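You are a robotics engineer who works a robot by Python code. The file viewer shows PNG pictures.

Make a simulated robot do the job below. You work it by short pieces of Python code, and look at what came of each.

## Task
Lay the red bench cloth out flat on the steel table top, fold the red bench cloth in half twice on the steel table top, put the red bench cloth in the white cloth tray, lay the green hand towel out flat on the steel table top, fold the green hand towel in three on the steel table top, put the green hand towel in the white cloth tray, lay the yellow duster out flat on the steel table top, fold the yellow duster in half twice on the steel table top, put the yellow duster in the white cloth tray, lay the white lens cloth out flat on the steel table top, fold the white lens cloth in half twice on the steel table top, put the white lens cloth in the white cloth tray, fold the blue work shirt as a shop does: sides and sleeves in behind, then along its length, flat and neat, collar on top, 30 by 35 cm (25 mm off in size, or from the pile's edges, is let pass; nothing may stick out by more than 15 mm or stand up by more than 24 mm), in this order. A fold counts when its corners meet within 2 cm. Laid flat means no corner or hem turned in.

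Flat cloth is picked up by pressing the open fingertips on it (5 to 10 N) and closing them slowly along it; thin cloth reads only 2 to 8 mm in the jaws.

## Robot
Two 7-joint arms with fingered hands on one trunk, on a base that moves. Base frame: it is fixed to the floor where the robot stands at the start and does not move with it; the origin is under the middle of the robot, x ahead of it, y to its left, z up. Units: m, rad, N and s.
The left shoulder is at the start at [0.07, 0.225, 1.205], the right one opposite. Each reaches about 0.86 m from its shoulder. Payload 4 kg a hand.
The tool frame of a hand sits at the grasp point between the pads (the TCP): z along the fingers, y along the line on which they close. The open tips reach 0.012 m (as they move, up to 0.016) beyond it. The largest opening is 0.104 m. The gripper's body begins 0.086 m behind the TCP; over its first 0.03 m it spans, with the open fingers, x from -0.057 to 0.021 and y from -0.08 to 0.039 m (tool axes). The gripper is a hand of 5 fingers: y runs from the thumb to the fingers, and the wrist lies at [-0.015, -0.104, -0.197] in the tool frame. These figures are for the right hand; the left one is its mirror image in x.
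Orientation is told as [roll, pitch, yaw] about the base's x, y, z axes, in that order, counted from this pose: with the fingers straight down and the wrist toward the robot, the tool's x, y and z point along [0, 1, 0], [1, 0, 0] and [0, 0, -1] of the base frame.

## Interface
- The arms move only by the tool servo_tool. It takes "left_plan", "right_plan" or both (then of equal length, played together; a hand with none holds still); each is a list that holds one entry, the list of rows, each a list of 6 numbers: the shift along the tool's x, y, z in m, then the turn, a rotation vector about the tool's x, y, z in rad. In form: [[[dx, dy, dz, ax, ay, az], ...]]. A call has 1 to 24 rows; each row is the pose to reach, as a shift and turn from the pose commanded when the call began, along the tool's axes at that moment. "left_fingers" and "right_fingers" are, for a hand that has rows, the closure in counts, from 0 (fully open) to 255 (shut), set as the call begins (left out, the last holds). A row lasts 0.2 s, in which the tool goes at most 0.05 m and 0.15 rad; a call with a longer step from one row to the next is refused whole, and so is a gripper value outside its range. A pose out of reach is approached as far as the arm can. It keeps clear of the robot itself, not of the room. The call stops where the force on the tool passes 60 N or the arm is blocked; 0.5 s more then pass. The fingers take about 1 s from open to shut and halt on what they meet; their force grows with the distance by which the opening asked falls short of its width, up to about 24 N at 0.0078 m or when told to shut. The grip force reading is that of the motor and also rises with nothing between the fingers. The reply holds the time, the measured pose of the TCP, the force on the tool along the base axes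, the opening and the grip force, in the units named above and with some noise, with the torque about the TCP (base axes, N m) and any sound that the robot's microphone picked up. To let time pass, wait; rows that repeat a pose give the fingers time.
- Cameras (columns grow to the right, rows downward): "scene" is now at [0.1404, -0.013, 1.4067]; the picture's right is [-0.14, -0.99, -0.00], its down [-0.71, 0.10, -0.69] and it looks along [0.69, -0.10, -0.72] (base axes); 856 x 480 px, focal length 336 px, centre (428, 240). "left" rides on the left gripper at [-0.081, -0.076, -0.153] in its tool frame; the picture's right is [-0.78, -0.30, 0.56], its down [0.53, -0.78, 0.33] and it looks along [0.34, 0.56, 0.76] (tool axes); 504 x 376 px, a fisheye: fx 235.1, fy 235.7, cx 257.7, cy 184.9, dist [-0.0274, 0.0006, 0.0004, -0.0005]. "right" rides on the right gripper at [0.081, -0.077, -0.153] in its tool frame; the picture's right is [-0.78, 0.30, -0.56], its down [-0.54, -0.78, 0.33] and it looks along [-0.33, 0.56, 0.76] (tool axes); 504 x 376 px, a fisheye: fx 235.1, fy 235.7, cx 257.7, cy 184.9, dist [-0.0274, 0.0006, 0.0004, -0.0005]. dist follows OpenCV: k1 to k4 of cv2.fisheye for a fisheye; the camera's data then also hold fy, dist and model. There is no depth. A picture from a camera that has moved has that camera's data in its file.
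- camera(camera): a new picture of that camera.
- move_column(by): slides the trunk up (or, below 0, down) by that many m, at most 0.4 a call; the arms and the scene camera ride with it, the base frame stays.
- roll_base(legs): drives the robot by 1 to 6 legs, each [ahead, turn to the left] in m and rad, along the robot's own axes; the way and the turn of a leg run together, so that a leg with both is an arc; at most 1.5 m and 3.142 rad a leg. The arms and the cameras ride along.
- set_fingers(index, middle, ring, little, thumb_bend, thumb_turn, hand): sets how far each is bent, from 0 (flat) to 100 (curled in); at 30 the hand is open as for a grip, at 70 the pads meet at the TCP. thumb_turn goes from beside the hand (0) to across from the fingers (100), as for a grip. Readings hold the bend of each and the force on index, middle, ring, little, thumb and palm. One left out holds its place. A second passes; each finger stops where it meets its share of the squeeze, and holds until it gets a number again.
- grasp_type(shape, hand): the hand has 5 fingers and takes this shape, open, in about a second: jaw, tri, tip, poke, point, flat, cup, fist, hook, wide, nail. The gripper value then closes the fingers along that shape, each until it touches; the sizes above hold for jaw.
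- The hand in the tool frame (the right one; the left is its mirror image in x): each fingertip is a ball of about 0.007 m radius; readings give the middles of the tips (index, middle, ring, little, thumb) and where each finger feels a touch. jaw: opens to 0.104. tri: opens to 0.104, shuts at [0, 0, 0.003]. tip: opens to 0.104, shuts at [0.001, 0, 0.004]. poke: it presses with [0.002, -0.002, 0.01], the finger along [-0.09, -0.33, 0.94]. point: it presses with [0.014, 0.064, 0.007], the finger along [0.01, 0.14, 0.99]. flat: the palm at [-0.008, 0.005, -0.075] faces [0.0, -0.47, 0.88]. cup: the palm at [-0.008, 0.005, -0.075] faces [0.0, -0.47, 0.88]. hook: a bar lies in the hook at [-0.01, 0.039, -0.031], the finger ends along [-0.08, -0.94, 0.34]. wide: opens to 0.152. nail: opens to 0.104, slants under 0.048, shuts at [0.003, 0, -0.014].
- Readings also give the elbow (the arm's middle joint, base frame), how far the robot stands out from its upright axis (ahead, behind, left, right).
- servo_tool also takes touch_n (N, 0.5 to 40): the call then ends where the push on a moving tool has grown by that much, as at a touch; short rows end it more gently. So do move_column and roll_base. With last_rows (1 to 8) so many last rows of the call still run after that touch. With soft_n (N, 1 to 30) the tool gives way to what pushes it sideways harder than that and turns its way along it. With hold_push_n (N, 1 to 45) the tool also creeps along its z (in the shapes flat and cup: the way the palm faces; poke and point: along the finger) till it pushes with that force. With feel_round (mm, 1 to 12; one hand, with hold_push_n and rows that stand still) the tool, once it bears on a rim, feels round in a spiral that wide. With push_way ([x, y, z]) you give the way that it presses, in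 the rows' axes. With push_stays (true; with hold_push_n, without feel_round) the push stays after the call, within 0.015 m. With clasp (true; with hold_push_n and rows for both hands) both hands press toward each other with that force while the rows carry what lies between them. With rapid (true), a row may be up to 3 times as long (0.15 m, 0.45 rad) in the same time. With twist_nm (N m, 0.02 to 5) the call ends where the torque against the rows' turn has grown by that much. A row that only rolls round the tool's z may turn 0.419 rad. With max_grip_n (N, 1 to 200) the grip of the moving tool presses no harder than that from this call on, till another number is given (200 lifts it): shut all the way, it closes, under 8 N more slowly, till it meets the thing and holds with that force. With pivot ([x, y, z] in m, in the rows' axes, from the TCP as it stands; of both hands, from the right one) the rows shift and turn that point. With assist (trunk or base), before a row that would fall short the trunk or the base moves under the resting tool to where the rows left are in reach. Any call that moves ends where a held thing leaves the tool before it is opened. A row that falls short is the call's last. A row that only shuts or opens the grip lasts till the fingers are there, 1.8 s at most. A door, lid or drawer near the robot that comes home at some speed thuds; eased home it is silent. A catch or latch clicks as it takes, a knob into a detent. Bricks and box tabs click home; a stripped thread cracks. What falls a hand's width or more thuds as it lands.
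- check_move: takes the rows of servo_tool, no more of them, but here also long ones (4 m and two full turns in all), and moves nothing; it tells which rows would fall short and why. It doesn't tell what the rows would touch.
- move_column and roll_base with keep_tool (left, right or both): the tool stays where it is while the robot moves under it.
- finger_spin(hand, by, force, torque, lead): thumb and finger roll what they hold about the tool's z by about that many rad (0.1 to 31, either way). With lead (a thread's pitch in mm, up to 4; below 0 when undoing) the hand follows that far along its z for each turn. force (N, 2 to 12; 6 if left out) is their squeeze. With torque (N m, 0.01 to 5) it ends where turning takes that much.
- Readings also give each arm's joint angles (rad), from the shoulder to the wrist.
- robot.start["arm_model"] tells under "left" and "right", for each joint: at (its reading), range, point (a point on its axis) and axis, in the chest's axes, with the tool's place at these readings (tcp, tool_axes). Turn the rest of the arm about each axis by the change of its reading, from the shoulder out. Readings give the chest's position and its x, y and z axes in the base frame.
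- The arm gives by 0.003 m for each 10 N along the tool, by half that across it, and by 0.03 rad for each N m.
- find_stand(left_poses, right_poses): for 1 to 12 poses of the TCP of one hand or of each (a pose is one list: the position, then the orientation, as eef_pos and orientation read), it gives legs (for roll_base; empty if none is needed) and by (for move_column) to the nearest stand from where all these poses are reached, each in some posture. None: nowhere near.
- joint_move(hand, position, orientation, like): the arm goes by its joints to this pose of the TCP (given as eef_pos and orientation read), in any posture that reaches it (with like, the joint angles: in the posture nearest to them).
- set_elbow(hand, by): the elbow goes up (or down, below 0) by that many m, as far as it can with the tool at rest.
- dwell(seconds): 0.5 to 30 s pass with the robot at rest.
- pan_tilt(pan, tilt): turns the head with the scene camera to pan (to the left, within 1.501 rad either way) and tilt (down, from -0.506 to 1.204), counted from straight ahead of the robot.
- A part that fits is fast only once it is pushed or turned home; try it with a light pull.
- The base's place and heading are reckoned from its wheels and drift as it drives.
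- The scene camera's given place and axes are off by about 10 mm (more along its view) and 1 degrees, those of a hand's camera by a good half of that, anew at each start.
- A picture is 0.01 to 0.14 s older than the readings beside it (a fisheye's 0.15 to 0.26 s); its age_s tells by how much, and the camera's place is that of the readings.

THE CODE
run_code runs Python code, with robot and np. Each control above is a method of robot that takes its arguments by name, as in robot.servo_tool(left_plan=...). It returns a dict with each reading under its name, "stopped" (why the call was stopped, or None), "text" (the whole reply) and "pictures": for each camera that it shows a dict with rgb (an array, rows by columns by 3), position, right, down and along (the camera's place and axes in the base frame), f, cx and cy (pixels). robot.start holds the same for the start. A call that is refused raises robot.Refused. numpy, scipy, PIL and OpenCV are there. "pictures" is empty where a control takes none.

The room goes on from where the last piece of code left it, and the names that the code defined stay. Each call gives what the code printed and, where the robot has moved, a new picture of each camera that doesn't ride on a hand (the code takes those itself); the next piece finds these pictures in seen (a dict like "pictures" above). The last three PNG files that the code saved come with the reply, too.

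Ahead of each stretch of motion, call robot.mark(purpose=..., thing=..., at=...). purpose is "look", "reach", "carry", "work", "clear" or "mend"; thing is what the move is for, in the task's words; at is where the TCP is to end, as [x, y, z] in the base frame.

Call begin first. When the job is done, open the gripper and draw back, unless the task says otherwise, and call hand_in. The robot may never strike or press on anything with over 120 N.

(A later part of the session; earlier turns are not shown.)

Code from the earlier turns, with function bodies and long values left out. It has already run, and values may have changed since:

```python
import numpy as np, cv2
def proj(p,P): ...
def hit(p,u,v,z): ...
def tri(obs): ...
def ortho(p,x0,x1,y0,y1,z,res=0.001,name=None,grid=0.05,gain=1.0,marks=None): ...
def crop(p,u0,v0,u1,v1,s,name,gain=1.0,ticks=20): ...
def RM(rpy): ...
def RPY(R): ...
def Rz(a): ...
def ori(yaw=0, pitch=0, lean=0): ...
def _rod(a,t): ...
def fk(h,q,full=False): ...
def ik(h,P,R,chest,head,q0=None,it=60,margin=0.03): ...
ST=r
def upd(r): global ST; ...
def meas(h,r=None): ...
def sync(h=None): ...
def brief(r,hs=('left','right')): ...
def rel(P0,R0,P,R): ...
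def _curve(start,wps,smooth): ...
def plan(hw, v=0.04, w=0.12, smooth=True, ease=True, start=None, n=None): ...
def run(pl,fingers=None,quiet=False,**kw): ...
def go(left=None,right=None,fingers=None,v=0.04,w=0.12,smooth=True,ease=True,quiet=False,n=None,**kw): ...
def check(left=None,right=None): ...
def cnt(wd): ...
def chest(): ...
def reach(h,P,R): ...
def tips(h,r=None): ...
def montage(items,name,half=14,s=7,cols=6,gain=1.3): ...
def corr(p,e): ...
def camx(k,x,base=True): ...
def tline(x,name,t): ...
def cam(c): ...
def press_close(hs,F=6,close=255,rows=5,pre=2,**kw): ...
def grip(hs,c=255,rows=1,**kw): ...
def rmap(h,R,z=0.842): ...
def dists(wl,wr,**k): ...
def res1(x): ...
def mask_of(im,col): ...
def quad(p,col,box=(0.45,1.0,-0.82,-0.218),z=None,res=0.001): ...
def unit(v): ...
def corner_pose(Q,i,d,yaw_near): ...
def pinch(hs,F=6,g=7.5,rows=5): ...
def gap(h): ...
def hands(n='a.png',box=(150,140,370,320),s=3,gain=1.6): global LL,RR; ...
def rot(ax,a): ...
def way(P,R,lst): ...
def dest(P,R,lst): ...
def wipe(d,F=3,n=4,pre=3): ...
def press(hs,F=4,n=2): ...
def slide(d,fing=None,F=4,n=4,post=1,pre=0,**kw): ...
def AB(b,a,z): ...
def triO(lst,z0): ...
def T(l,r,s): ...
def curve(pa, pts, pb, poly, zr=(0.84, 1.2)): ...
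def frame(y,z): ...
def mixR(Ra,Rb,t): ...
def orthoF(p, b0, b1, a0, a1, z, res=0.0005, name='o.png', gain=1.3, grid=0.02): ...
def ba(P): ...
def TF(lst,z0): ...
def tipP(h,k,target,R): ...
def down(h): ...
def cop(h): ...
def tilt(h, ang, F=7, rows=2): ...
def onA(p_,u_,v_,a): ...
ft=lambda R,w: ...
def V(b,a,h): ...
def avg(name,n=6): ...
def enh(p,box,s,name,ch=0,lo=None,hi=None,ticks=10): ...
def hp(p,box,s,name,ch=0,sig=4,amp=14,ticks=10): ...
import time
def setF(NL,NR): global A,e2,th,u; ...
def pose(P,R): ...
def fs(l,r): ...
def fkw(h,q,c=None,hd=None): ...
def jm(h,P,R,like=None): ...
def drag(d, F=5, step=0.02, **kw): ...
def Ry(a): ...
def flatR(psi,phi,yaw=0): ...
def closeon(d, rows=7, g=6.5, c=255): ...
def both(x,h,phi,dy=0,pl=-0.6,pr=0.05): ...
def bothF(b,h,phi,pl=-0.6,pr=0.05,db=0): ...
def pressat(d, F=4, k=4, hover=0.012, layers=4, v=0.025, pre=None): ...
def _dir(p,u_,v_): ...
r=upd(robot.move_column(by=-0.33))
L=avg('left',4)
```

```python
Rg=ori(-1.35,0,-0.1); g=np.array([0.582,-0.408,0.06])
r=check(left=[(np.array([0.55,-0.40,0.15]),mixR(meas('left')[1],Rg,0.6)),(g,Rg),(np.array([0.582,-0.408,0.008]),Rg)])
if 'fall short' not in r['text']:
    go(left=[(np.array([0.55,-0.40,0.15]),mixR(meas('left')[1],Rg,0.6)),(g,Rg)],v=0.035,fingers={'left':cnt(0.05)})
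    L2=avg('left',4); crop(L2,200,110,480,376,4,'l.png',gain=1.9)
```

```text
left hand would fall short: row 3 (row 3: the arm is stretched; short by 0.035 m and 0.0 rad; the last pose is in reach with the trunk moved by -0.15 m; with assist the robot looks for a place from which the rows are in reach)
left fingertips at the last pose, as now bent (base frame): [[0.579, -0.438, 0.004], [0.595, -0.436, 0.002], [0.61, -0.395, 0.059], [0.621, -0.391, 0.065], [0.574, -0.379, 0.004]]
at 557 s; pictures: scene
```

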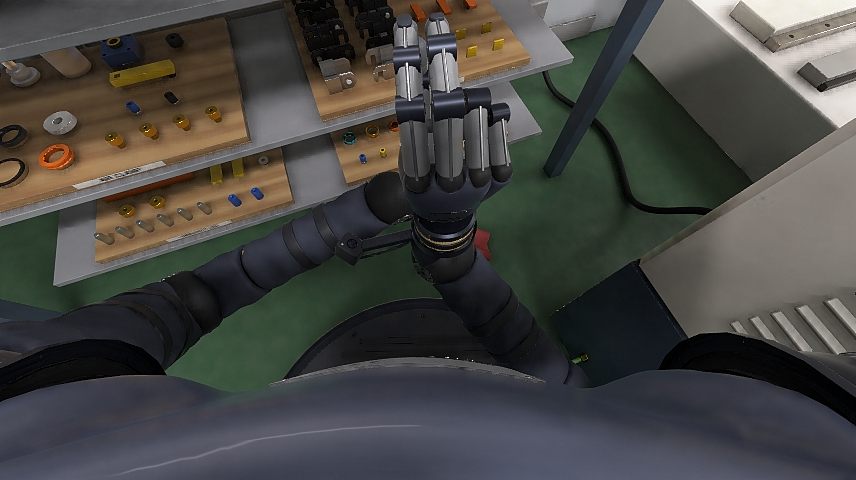

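```python
def okc(**k):
    import io,contextlib
    with contextlib.redirect_stdout(io.StringIO()): r=check(**k)
    return 'fall short' not in r['text']
for yaw,ln in((-1.25,0.1),(-1.15,0.05),(-1.1,0.0),(-1.2,0.2)):
    Rg=ori(yaw,-0.02,ln); ok=okc(left=[(g,Rg),(np.array([0.582,-0.408,0.006]),Rg)]); print(yaw,ln,ok)
    if ok: break
if ok:
    go(left=[(np.array([0.55,-0.40,0.15]),mixR(meas('left')[1],Rg,0.6)),(g,Rg)],v=0.035,fingers={'left':cnt(0.05)})
    L2=avg('left',4); crop(L2,200,110,480,376,4,'l.png',gain=1.9)
```

```text
-1.25 0.1 False
-1.15 0.05 False
-1.1 0.0 False
-1.2 0.2 True
left p [0.5838, -0.4091, 0.0582] o [0.197, -0.019, -1.203] F [-0.3, -0.2, -0.5] w 0.0482 gf 0.2 ff [0.1, 0.0, 0.0, 0.0, 0.1, 0.0] el [0.4189, -0.064, 0.4006]
t 559.3 stopped None
at 559 s; pictures: scene, l.png
```

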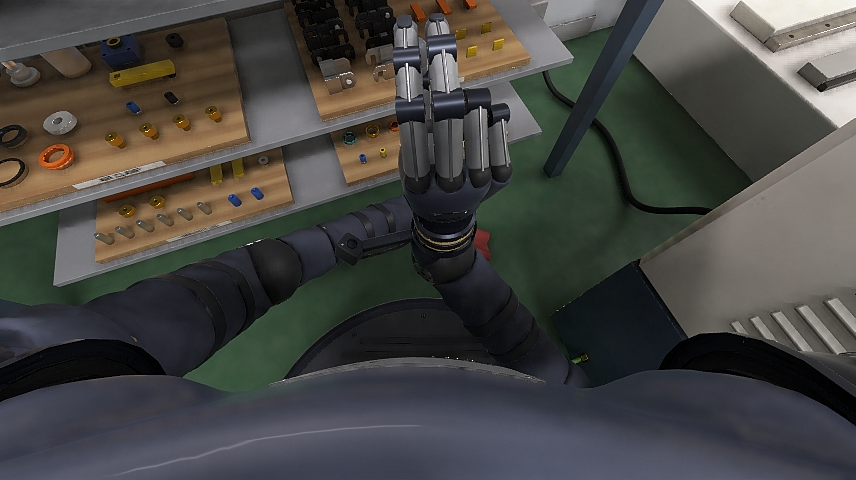

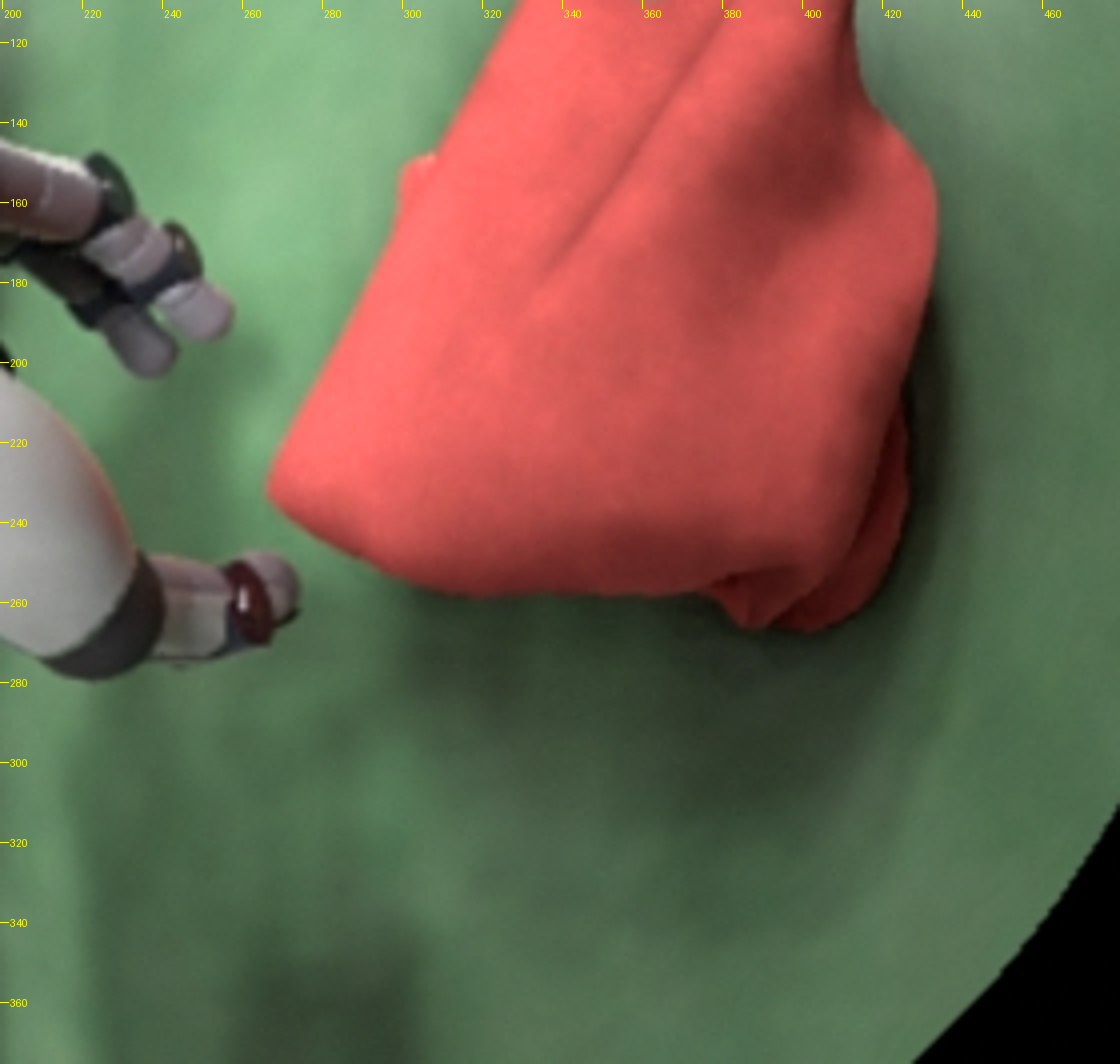

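```python
C,res=tri([(L,273.5,246),(L2,266,233)]); print(C,res, tri([(L,304,211),(L2,301,150)]))
zc=max(0.006,C[2]); C=hit(L2,266,233,zc); E1=hit(L2,290,183,zc); E2=hit(L2,305,257,zc); print(C,E1,E2)
dg=unit(unit(E1-C)+unit(E2-C)); G=C+0.027*dg; print(dg,G)
G[2]=0.02
go(left=[(G,Rg)],v=0.02,quiet=True)
G2=G.copy(); G2[2]=0.006
go(left=[(G2,Rg)],v=0.005,touch_n=3); sync('left'); print(tips('left'))
L2=avg('left',2); crop(L2,180,130,380,330,5,'l.png',gain=1.9)
```

```text
[ 0.5992 -0.4021  0.0214] [0.0, 0.0] (array([ 0.5613, -0.4861,  0.0027]), [0.001, 0.001])
[ 0.5992 -0.4022  0.0214] [ 0.5654 -0.4452  0.0214] [ 0.555  -0.3745  0.0214]
[-0.985  -0.1724  0.    ] [ 0.5726 -0.4068  0.0214]
left p [0.5715, -0.4089, 0.013] o [0.196, -0.021, -1.2] F [0.2, 0.7, 2.1] w 0.0492 gf 0.2 ff [1.4, 0.1, 0.0, 0.0, 0.0, 0.1] el [0.4074, -0.1006, 0.4071]
t 562.0 stopped stopped in row 4 (left hand): the force on the tool changed by as much as was asked; the commanded pose now lies on the row's line, as far along as the tool got 
[[ 0.5759 -0.442   0.0079]
 [ 0.5912 -0.4356  0.0111]
 [ 0.5816 -0.3959  0.0721]
 [ 0.5896 -0.3922  0.0807]
 [ 0.5602 -0.3784  0.0092]]
at 562 s; pictures: scene, l.png
```

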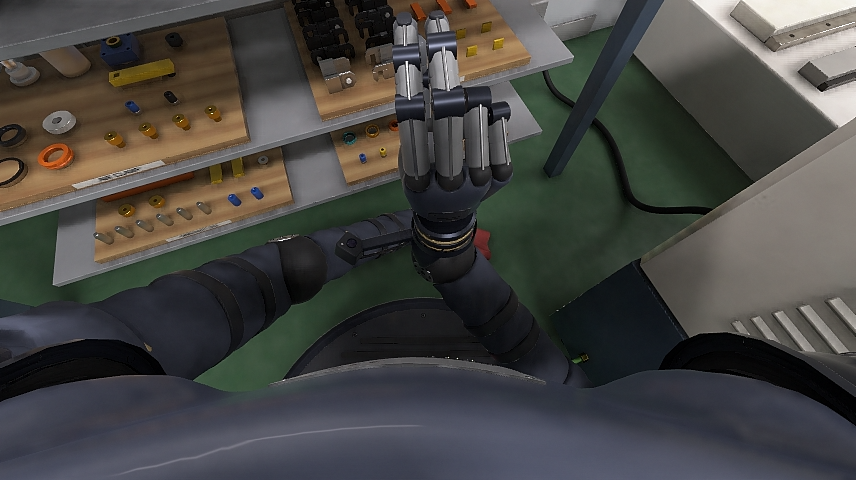

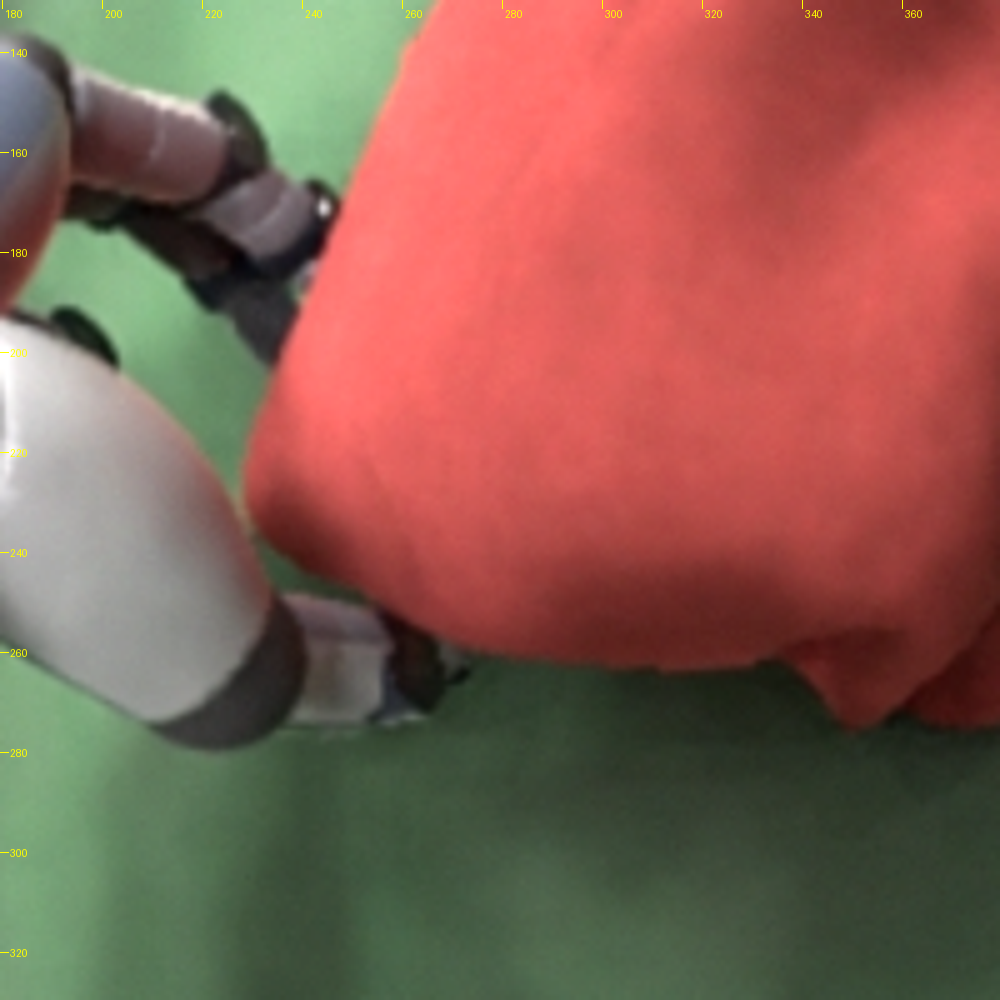

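```python
Pl,Rl=meas('left')
closeon({'left':[Pl+np.array([-0.002,0,0.002]),Pl+np.array([-0.003,0,0.005]),Pl+np.array([-0.003,0,0.006])]},rows=10,g=7.5)
go(left=[(Pl+np.array([-0.02,0.01,0.12]),Rl)],v=0.03); print(gap('left'))
L2=avg('left',2); crop(L2,100,80,480,376,3,'l.png',gain=1.9)
```

```text
left p [0.5689, -0.406, 0.0218] o [0.196, -0.02, -1.2] F [-1.3, -0.8, 0.9] w 0.0 gf 7.5 ff [0.1, 0.0, 0.1, 0.0, 0.0, 0.1] el [0.4105, -0.0854, 0.4078]
t 564.5 stopped None 
left gap [0.0172, 0.0166]
left p [0.5511, -0.3987, 0.1353] o [0.196, -0.02, -1.2] F [0.3, 0.1, 0.0] w 0.0 gf 7.9 ff [0.1, 0.0, 0.0, 0.1, 0.0, 0.0] el [0.4513, -0.0097, 0.4126]
t 566.3 stopped None 
[0.0161, 0.0151]
at 567 s; pictures: scene, l.png
```

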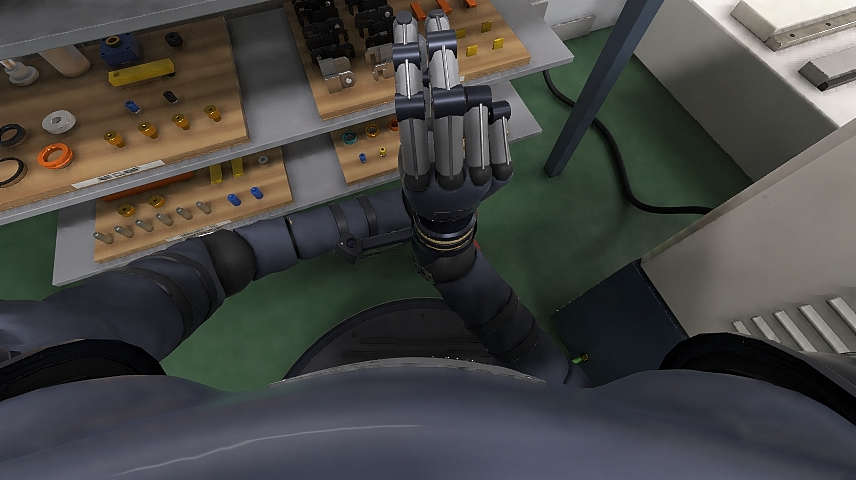

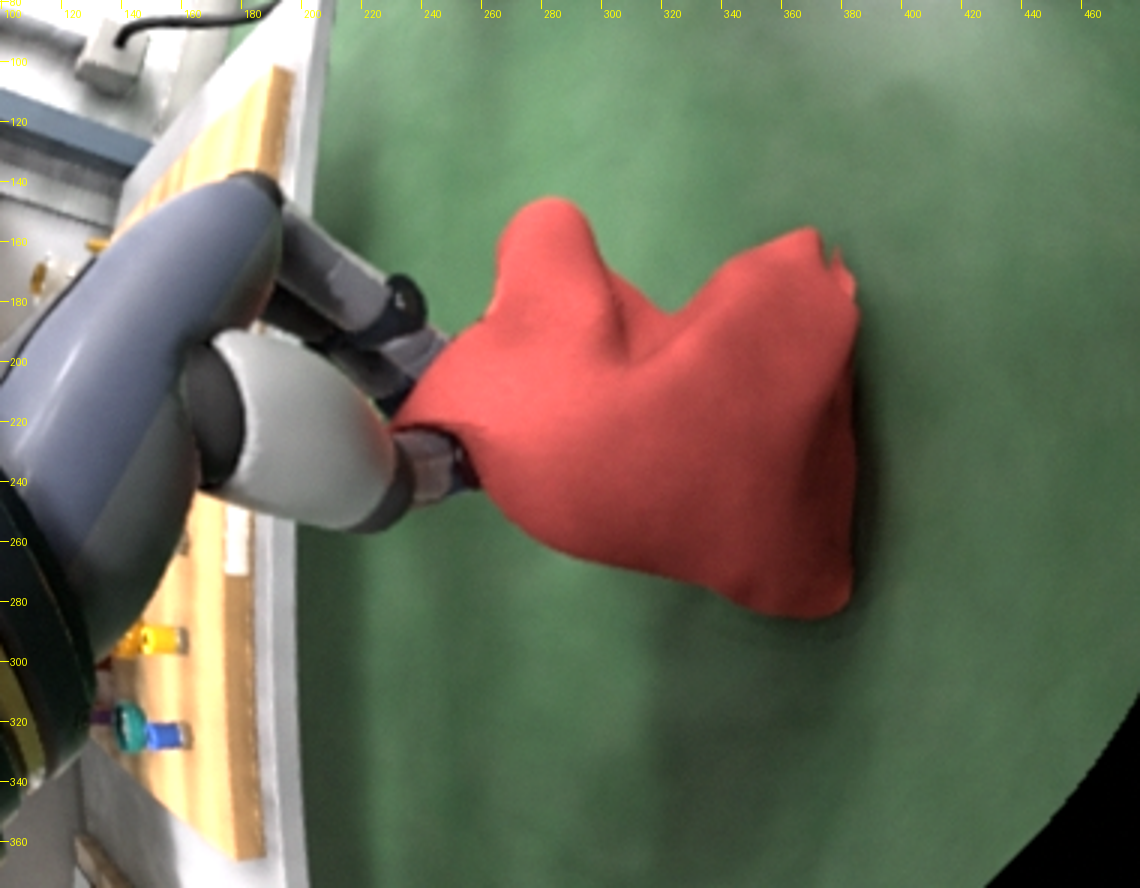

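```python
robot.mark(purpose='mend',thing='red bench cloth',at=[0.38,-0.29,0.9])
r=upd(robot.move_column(by=0.25)); sync(); brief(r,['left']); print(r['chest position'],gap('left'))
Pl,Rl=meas('left'); Rt=ori(-0.6,-0.85,0.0)
wl=[(np.array([0.47,-0.35,0.47]),mixR(Rl,Rt,0.5)),(np.array([0.385,-0.30,0.53]),Rt)]
if okc(left=wl):
    go(left=wl,v=0.03); print(ST['stands out'],gap('left'))
    print(fkw('left',ST['left_joint angles'])[2].round(2))
L2=avg('left',2); crop(L2,0,0,504,376,2,'l.png',gain=1.9)
```

```text
left p [0.5506, -0.3994, 0.3828] o [0.196, -0.02, -1.2] F [-0.1, 0.0, -0.5] w 0.0 gf 7.5 ff [0.1, 0.1, 0.0, 0.1, 0.1, 0.1] el [0.4505, -0.0099, 0.6693]
t 570.2 stopped None 
[0.0983, -0.1729, 0.9216] [0.0161, 0.0151]
left p [0.386, -0.3015, 0.5314] o [0.006, -0.849, -0.603] F [0.2, 0.3, -0.7] w 0.0 gf 7.4 ff [0.1, 0.0, 0.0, 0.0, 0.1, 0.0] el [0.2413, 0.1451, 0.6174]
t 573.3 stopped None 
[0.347, 0.27, 0.412, 0.308] [0.0165, 0.0155]
[[ 0.22 -0.05  0.92]
 [ 0.24  0.01  0.92]
 [ 0.24  0.06  0.83]
 [ 0.24  0.14  0.62]
 [ 0.23  0.04  0.59]
 [ 0.21 -0.17  0.59]
 [ 0.26 -0.2   0.58]]
at 575 s; pictures: scene, l.png
```

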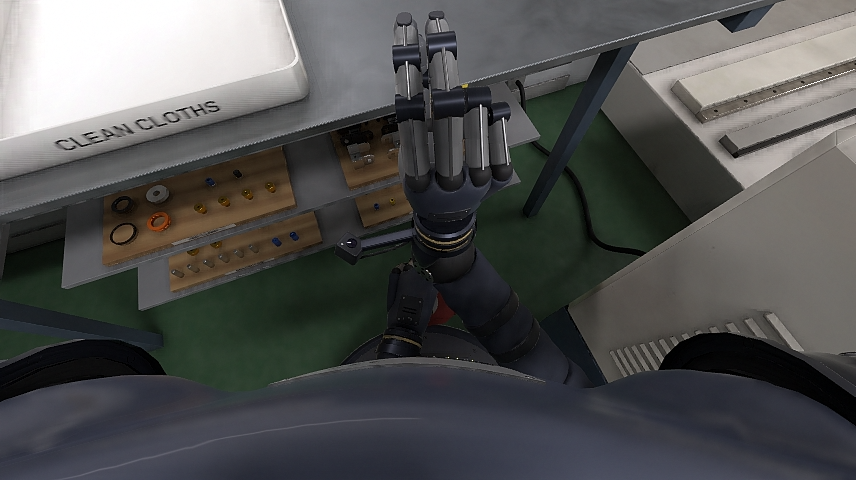

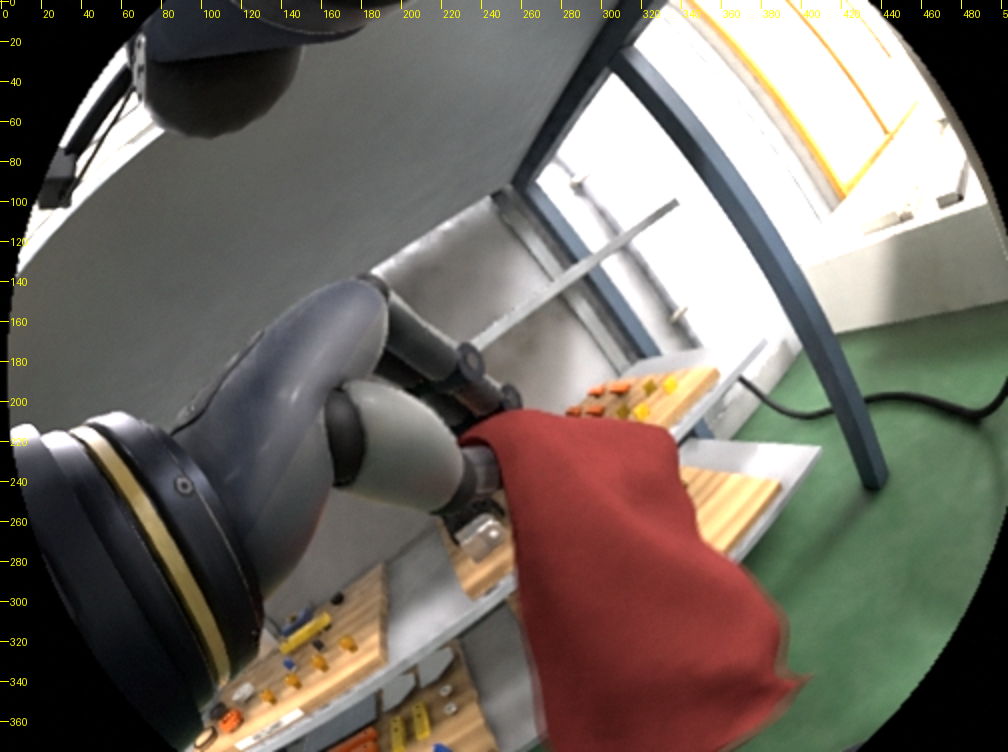

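```python
r=upd(robot.move_column(by=0.40)); sync(); brief(r); print(r['chest position'],gap('left'))
wr=[(np.array([0.46,-0.42,1.28]),ori(0.0,-1.7,0.1)),(np.array([0.52,-0.52,1.15]),ori(0.2,-1.0,0.2))]
wl=[(np.array([0.39,-0.28,1.03]),ori(-0.7,-0.85,0)),(np.array([0.50,-0.30,1.17]),ori(-0.8,-0.7,0))]
r=check(left=wl,right=wr)
if 'fall short' not in r['text']:
    go(left=wl,right=wr,v=0.035)
r=upd(robot.pan_tilt(pan=-0.05,tilt=1.0)); sync()
hands('h.png',box=(0,0,504,376),s=2); print(gap('left'))
```

```text
left p [0.3862, -0.3014, 0.9314] o [-0.006, -0.849, -0.596] F [0.3, -0.6, 0.1] w 0.0 gf 7.1 ff [0.0, 0.0, 0.1, 0.1, 0.1, 0.1] el [0.2442, 0.1408, 1.0176]
right p [0.3885, -0.2873, 1.3418] o [3.139, -0.744, 2.898] F [-0.3, -0.5, 0.6] w 0.044 gf 0.0 ff [0.1, 0.1, 0.1, 0.0, 0.0, 0.0] el [0.08, -0.4038, 0.9937]
t 581.6 stopped None 
[0.0993, -0.1715, 1.3198] [0.0165, 0.0155]
left hand would fall short: row 2 (row 2: the arm would meet the robot's body; short by 0.16 m and 0.175 rad; the last pose is in reach with the trunk moved by 0.1 m; with assist the robot looks for a place from which the rows are in reach)
left fingertips at the last pose, as now bent (base frame): [[0.496, -0.309, 1.17], [0.508, -0.296, 1.168], [0.486, -0.25, 1.218], [0.491, -0.238, 1.22], [0.496, -0.296, 1.161]]
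right fingertips at the last pose, as now bent (base frame): [[0.536, -0.507, 1.176], [0.543, -0.524, 1.174], [0.483, -0.564, 1.173], [0.482, -0.578, 1.174], [0.507, -0.522, 1.125]]
[0.0165, 0.0155]
at 583 s; pictures: scene
```

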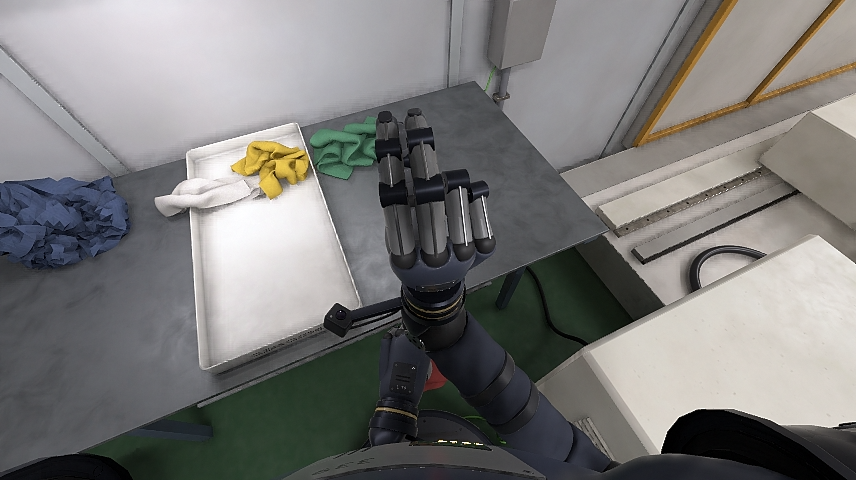

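```python
wr=[(np.array([0.45,-0.41,1.30]),ori(-0.05,-1.9,0.1)),(np.array([0.51,-0.50,1.21]),ori(0.1,-1.3,0.2)),(np.array([0.54,-0.55,1.10]),ori(0.3,-0.9,0.2))]
wl=[(np.array([0.42,-0.29,1.0]),ori(-0.7,-0.8,0)),(np.array([0.50,-0.31,1.10]),ori(-0.8,-0.7,0)),(np.array([0.58,-0.34,1.17]),ori(-0.8,-0.7,0))]
r=check(left=wl,right=wr)
if 'fall short' not in r['text']:
    go(left=wl,right=wr,v=0.035)
    time.sleep(1.5)
hands('h.png',box=(0,0,504,376),s=2); print(gap('left')); p=cam('scene'); crop(p,280,100,560,330,4,'s.png',gain=1.5); hands('h.png',box=(0,0,504,376),s=2)
```

```text
every row is in reach
left fingertips at the last pose, as now bent (base frame): [[0.576, -0.349, 1.169], [0.588, -0.336, 1.168], [0.566, -0.289, 1.218], [0.571, -0.278, 1.22], [0.576, -0.335, 1.161]]
right fingertips at the last pose, as now bent (base frame): [[0.556, -0.535, 1.122], [0.565, -0.551, 1.121], [0.509, -0.597, 1.126], [0.51, -0.611, 1.128], [0.524, -0.555, 1.075]]
left p [0.5796, -0.3392, 1.1721] o [0.004, -0.701, -0.796] F [-0.3, 0.5, 0.0] w 0.0 gf 7.4 ff [0.1, 0.0, 0.0, 0.1, 0.1, 0.0] el [0.4661, 0.0798, 1.0863]
right p [0.5404, -0.5471, 1.1001] o [0.197, -0.901, 0.302] F [0.1, -0.7, -0.6] w 0.044 gf 0.1 ff [0.1, 0.0, 0.1, 0.0, 0.0, 0.0] el [0.0636, -0.7259, 1.2284]
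t 586.4 stopped None 
[0.0165, 0.0155]
at 589 s; pictures: scene, s.png
```

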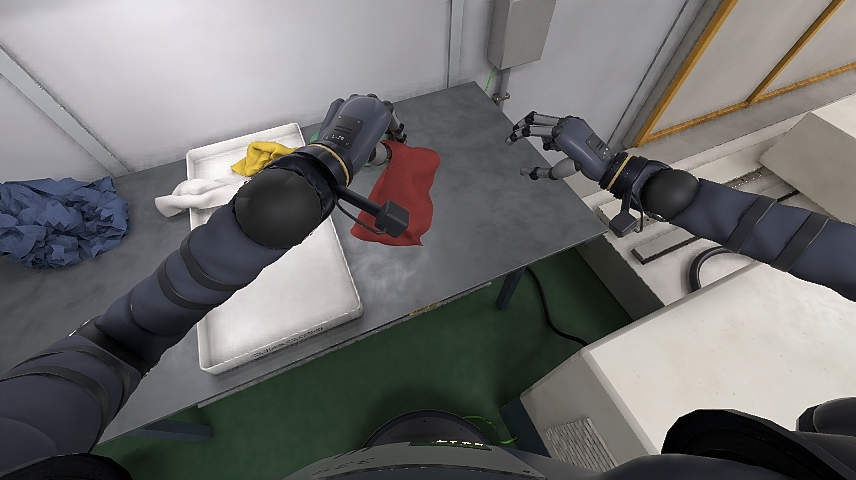

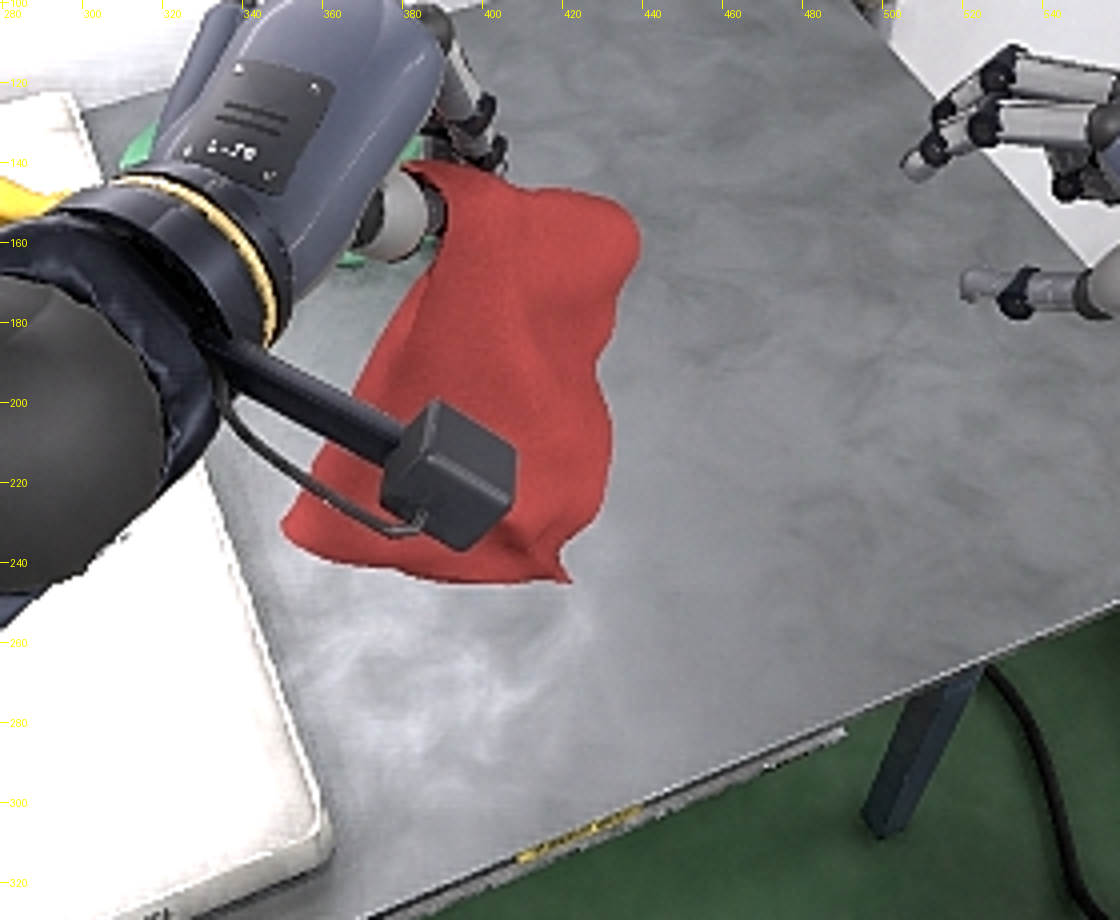

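```python
L=avg('left',2); Rr=avg('right',2); p=avg('scene',2)
crop(L,180,140,480,376,4,'l.png',gain=1.7); crop(Rr,60,90,340,376,4,'r.png',gain=1.7)
```

```text
at 589 s; pictures: l.png, r.png
```

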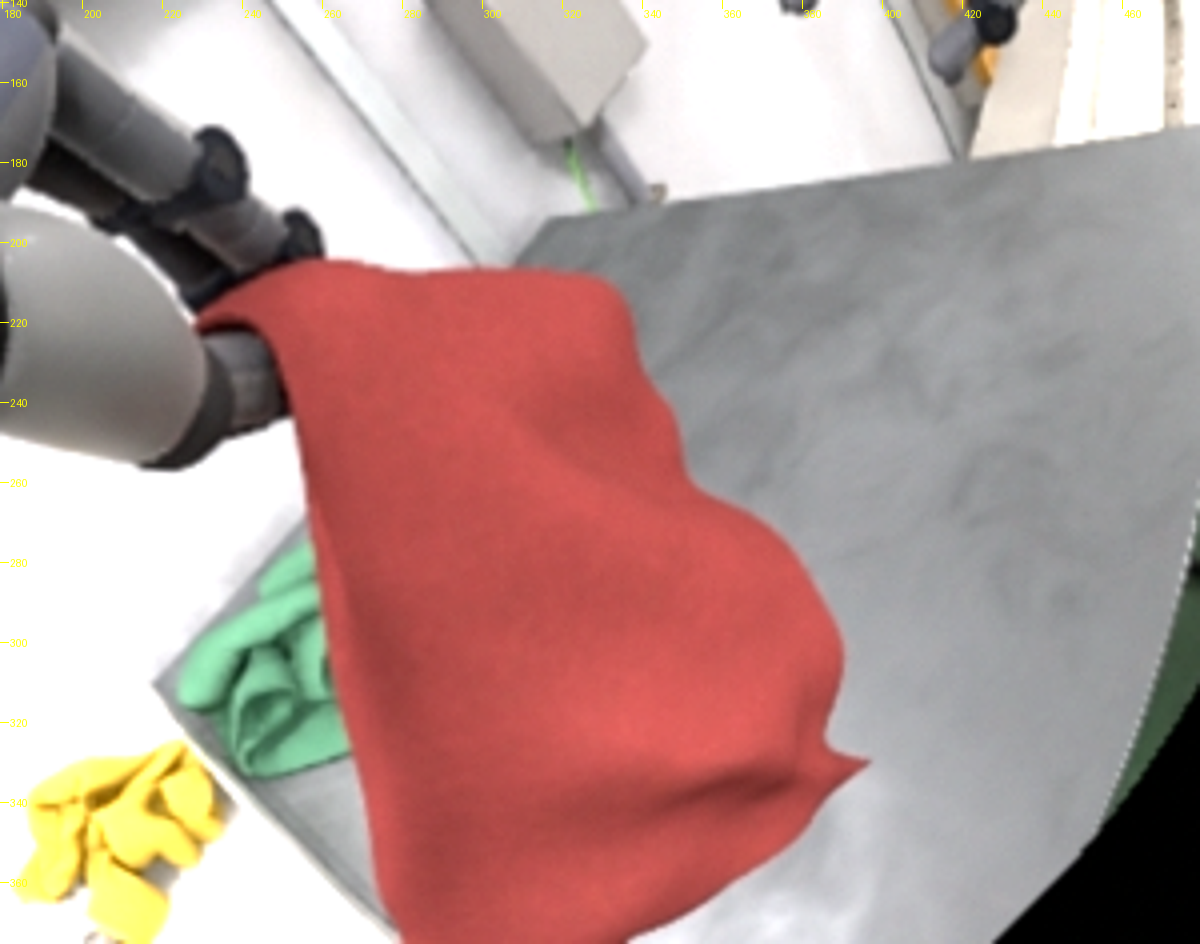

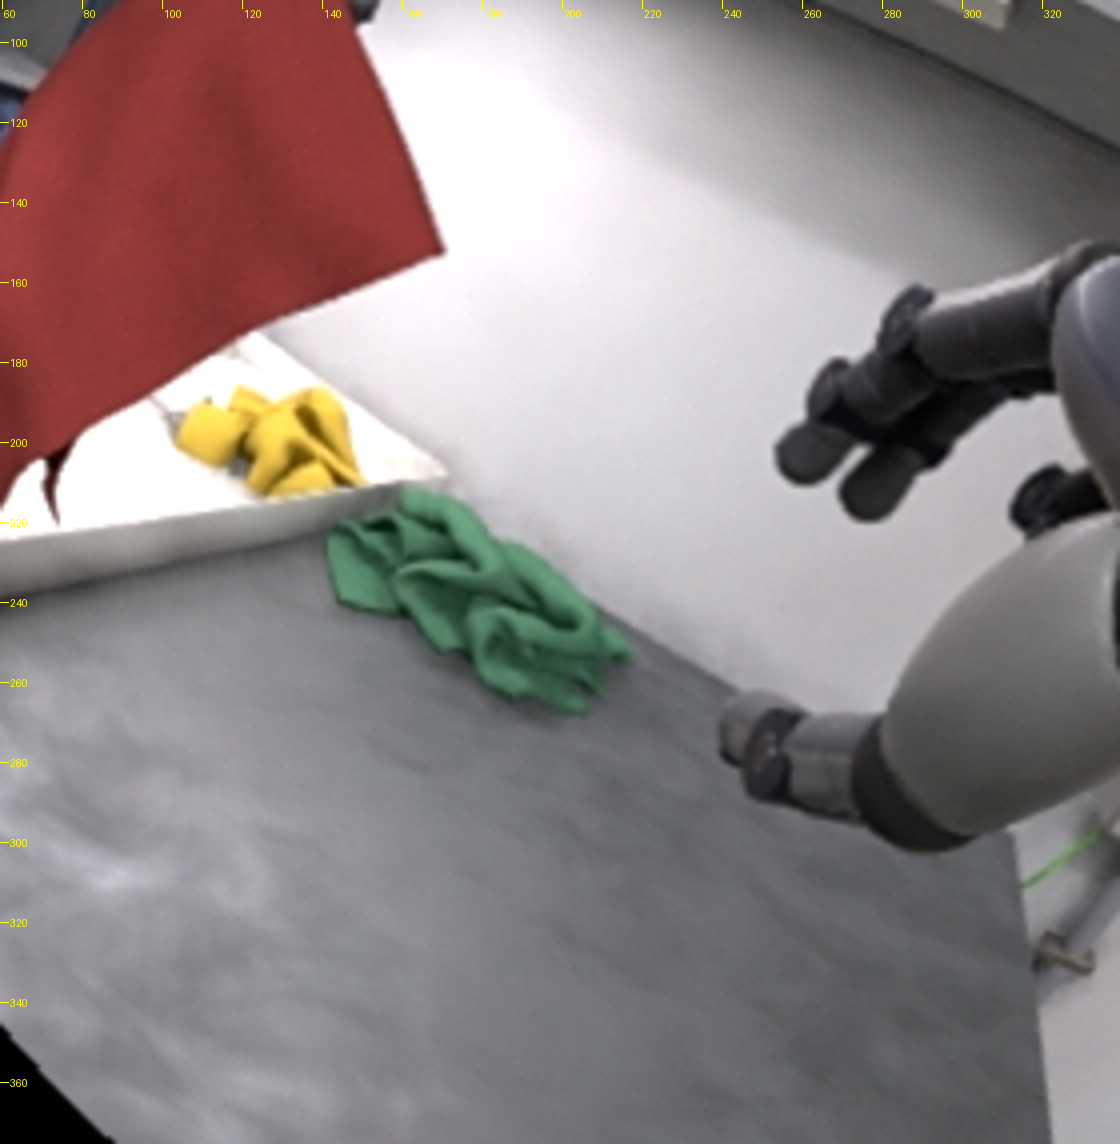

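```python
crop(Rr,0,0,240,300,4,'r.png',gain=2.2)
print('tcp',meas('left')[0])
t1=tri([(L,397,330),(p,422.5,245)]); print('tip',t1,proj(Rr,t1[0][None]))
print(curve(Rr,[(170,153),(123,172),(78,198)],p,[(410,147),(430,148),(439,158),(432,180),(429,195),(432,212),(428,228),(419,238)]))
print(curve(Rr,[(170,153),(123,172),(78,198)],L,[(280,207),(325,208),(337,220),(340,235),(351,260),(375,275),(390,305),(385,322)]))
print(curve(Rr,[(74,221)],p,[(380,190),(365,205),(350,231),(365,240),(400,245)]))
```

```text
tcp [ 0.5796 -0.3392  1.1721]
tip (array([ 0.5011, -0.3464,  1.0009]), [0.001, 0.001]) [[ 51.9128 215.1495]]
[[ 0.612 -0.401  1.113  0.   ]
 [ 0.556 -0.387  1.077  0.   ]
 [ 0.518 -0.368  1.035  0.   ]]
[[ 0.59  -0.413  1.116  0.   ]
 [ 0.558 -0.386  1.076  0.   ]
 [ 0.518 -0.368  1.035  0.   ]]
[[ 0.621 -0.256  0.919  0.   ]]
at 589 s; pictures: r.png
```

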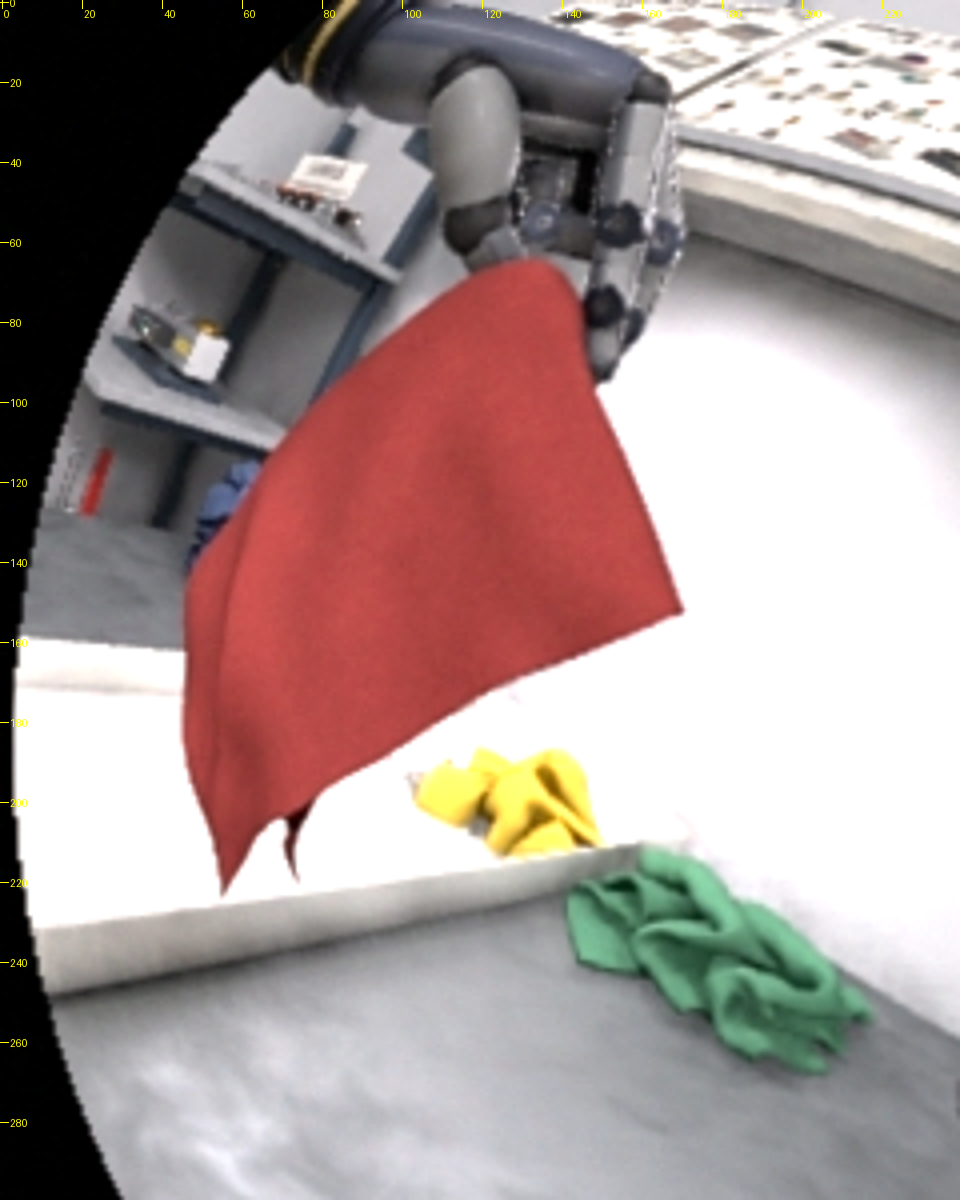

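```python
t2=tri([(L,397,330),(p,422.5,245),(Rr,55,223)]); print(t2)
print(curve(L,[(383,345),(362,360),(338,375)],p,[(416,245),(400,245),(380,242),(360,239),(350,231)]))
print(curve(Rr,[(50,200),(45,180),(46,150)],L,[(397,330),(383,345),(362,360),(338,375)]))
print(curve(Rr,[(62,210),(70,203),(80,196)],L,[(397,330),(385,324),(390,305),(375,275)]))
for q_ in ([0.55,-0.27,0.95],[0.621,-0.256,0.919]): print(proj(p,np.array([q_])),proj(L,np.array([q_])),proj(Rr,np.array([q_])))
```

```text
(array([ 0.506 , -0.3489,  0.9916]), [0.0013, 0.0011, 0.0002])
[[ 0.491 -0.319  1.035  0.   ]
 [ 0.5   -0.3    1.036  0.   ]
 [ 0.499 -0.278  1.059  0.   ]]
[[ 0.525 -0.3    0.992  0.   ]
 [ 0.51  -0.299  1.02   0.   ]
 [ 0.507 -0.279  1.049  0.006]]
[[ 0.515 -0.347  1.007  0.   ]
 [ 0.513 -0.362  1.025  0.   ]
 [ 0.52  -0.369  1.038  0.   ]]
[[375.8034 253.9305]] [[341.1122 382.2336]] [[ 49.7568 213.3581]]
[[360.1886 237.3048]] [[310.9436 373.2809]] [[ 73.8821 220.8931]]
at 589 s; pictures: none, as the robot has not moved
```

```python
wl=[(np.array([0.65,-0.31,1.15]),ori(-0.55,-0.6,0)),(np.array([0.675,-0.325,1.10]),ori(-0.45,-0.5,0)),(np.array([0.64,-0.41,1.02]),ori(-0.5,-0.4,0)),(np.array([0.60,-0.49,0.945]),ori(-0.62,-0.3,0)),(np.array([0.57,-0.545,0.89]),ori(-0.72,-0.3,0))]
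wr=[(np.array([0.54,-0.62,1.10]),ori(0.35,-0.8,0.2)),(np.array([0.54,-0.68,1.09]),ori(0.4,-0.7,0.2)),(np.array([0.54,-0.72,1.08]),ori(0.45,-0.6,0.2)),(np.array([0.54,-0.74,1.06]),ori(0.5,-0.5,0.2)),(np.array([0.54,-0.75,1.04]),ori(0.5,-0.4,0.2))]
r=check(left=wl,right=wr)
if 'fall short' not in r['text']:
    robot.mark(purpose='mend',thing='red bench cloth',at=list(wl[-1][0]))
    go(left=wl,right=wr,v=0.028)
    L=avg('left',2); Rr=avg('right',2); p=avg('scene',2)
    crop(p,340,130,580,330,4,'s.png',gain=1.5); crop(Rr,60,130,340,376,3,'r.png',gain=1.7); crop(L,60,100,400,376,3,'l.png',gain=1.7)
```

```text
every row is in reach
left fingertips at the last pose, as now bent (base frame): [[0.568, -0.553, 0.887], [0.578, -0.538, 0.886], [0.57, -0.51, 0.951], [0.575, -0.498, 0.955], [0.564, -0.538, 0.883]]
right fingertips at the last pose, as now bent (base frame): [[0.56, -0.729, 1.05], [0.57, -0.743, 1.047], [0.535, -0.794, 1.084], [0.539, -0.806, 1.087], [0.517, -0.763, 1.027]]
left p [0.5703, -0.5455, 0.8887] o [0.006, -0.301, -0.721] F [-0.9, -0.1, -0.3] w 0.0 gf 7.2 ff [0.0, 0.1, 0.0, 0.0, 0.0, 0.1] el [0.4457, -0.1237, 1.0991]
right p [0.5402, -0.7498, 1.0424] o [0.201, -0.398, 0.501] F [-0.4, 1.0, 0.4] w 0.044 gf 0.1 ff [0.0, 0.0, 0.0, 0.1, 0.1, 0.1] el [0.1645, -0.7223, 1.2733]
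t 593.2 stopped None
at 593 s; pictures: scene, s.png, r.png, l.png
```

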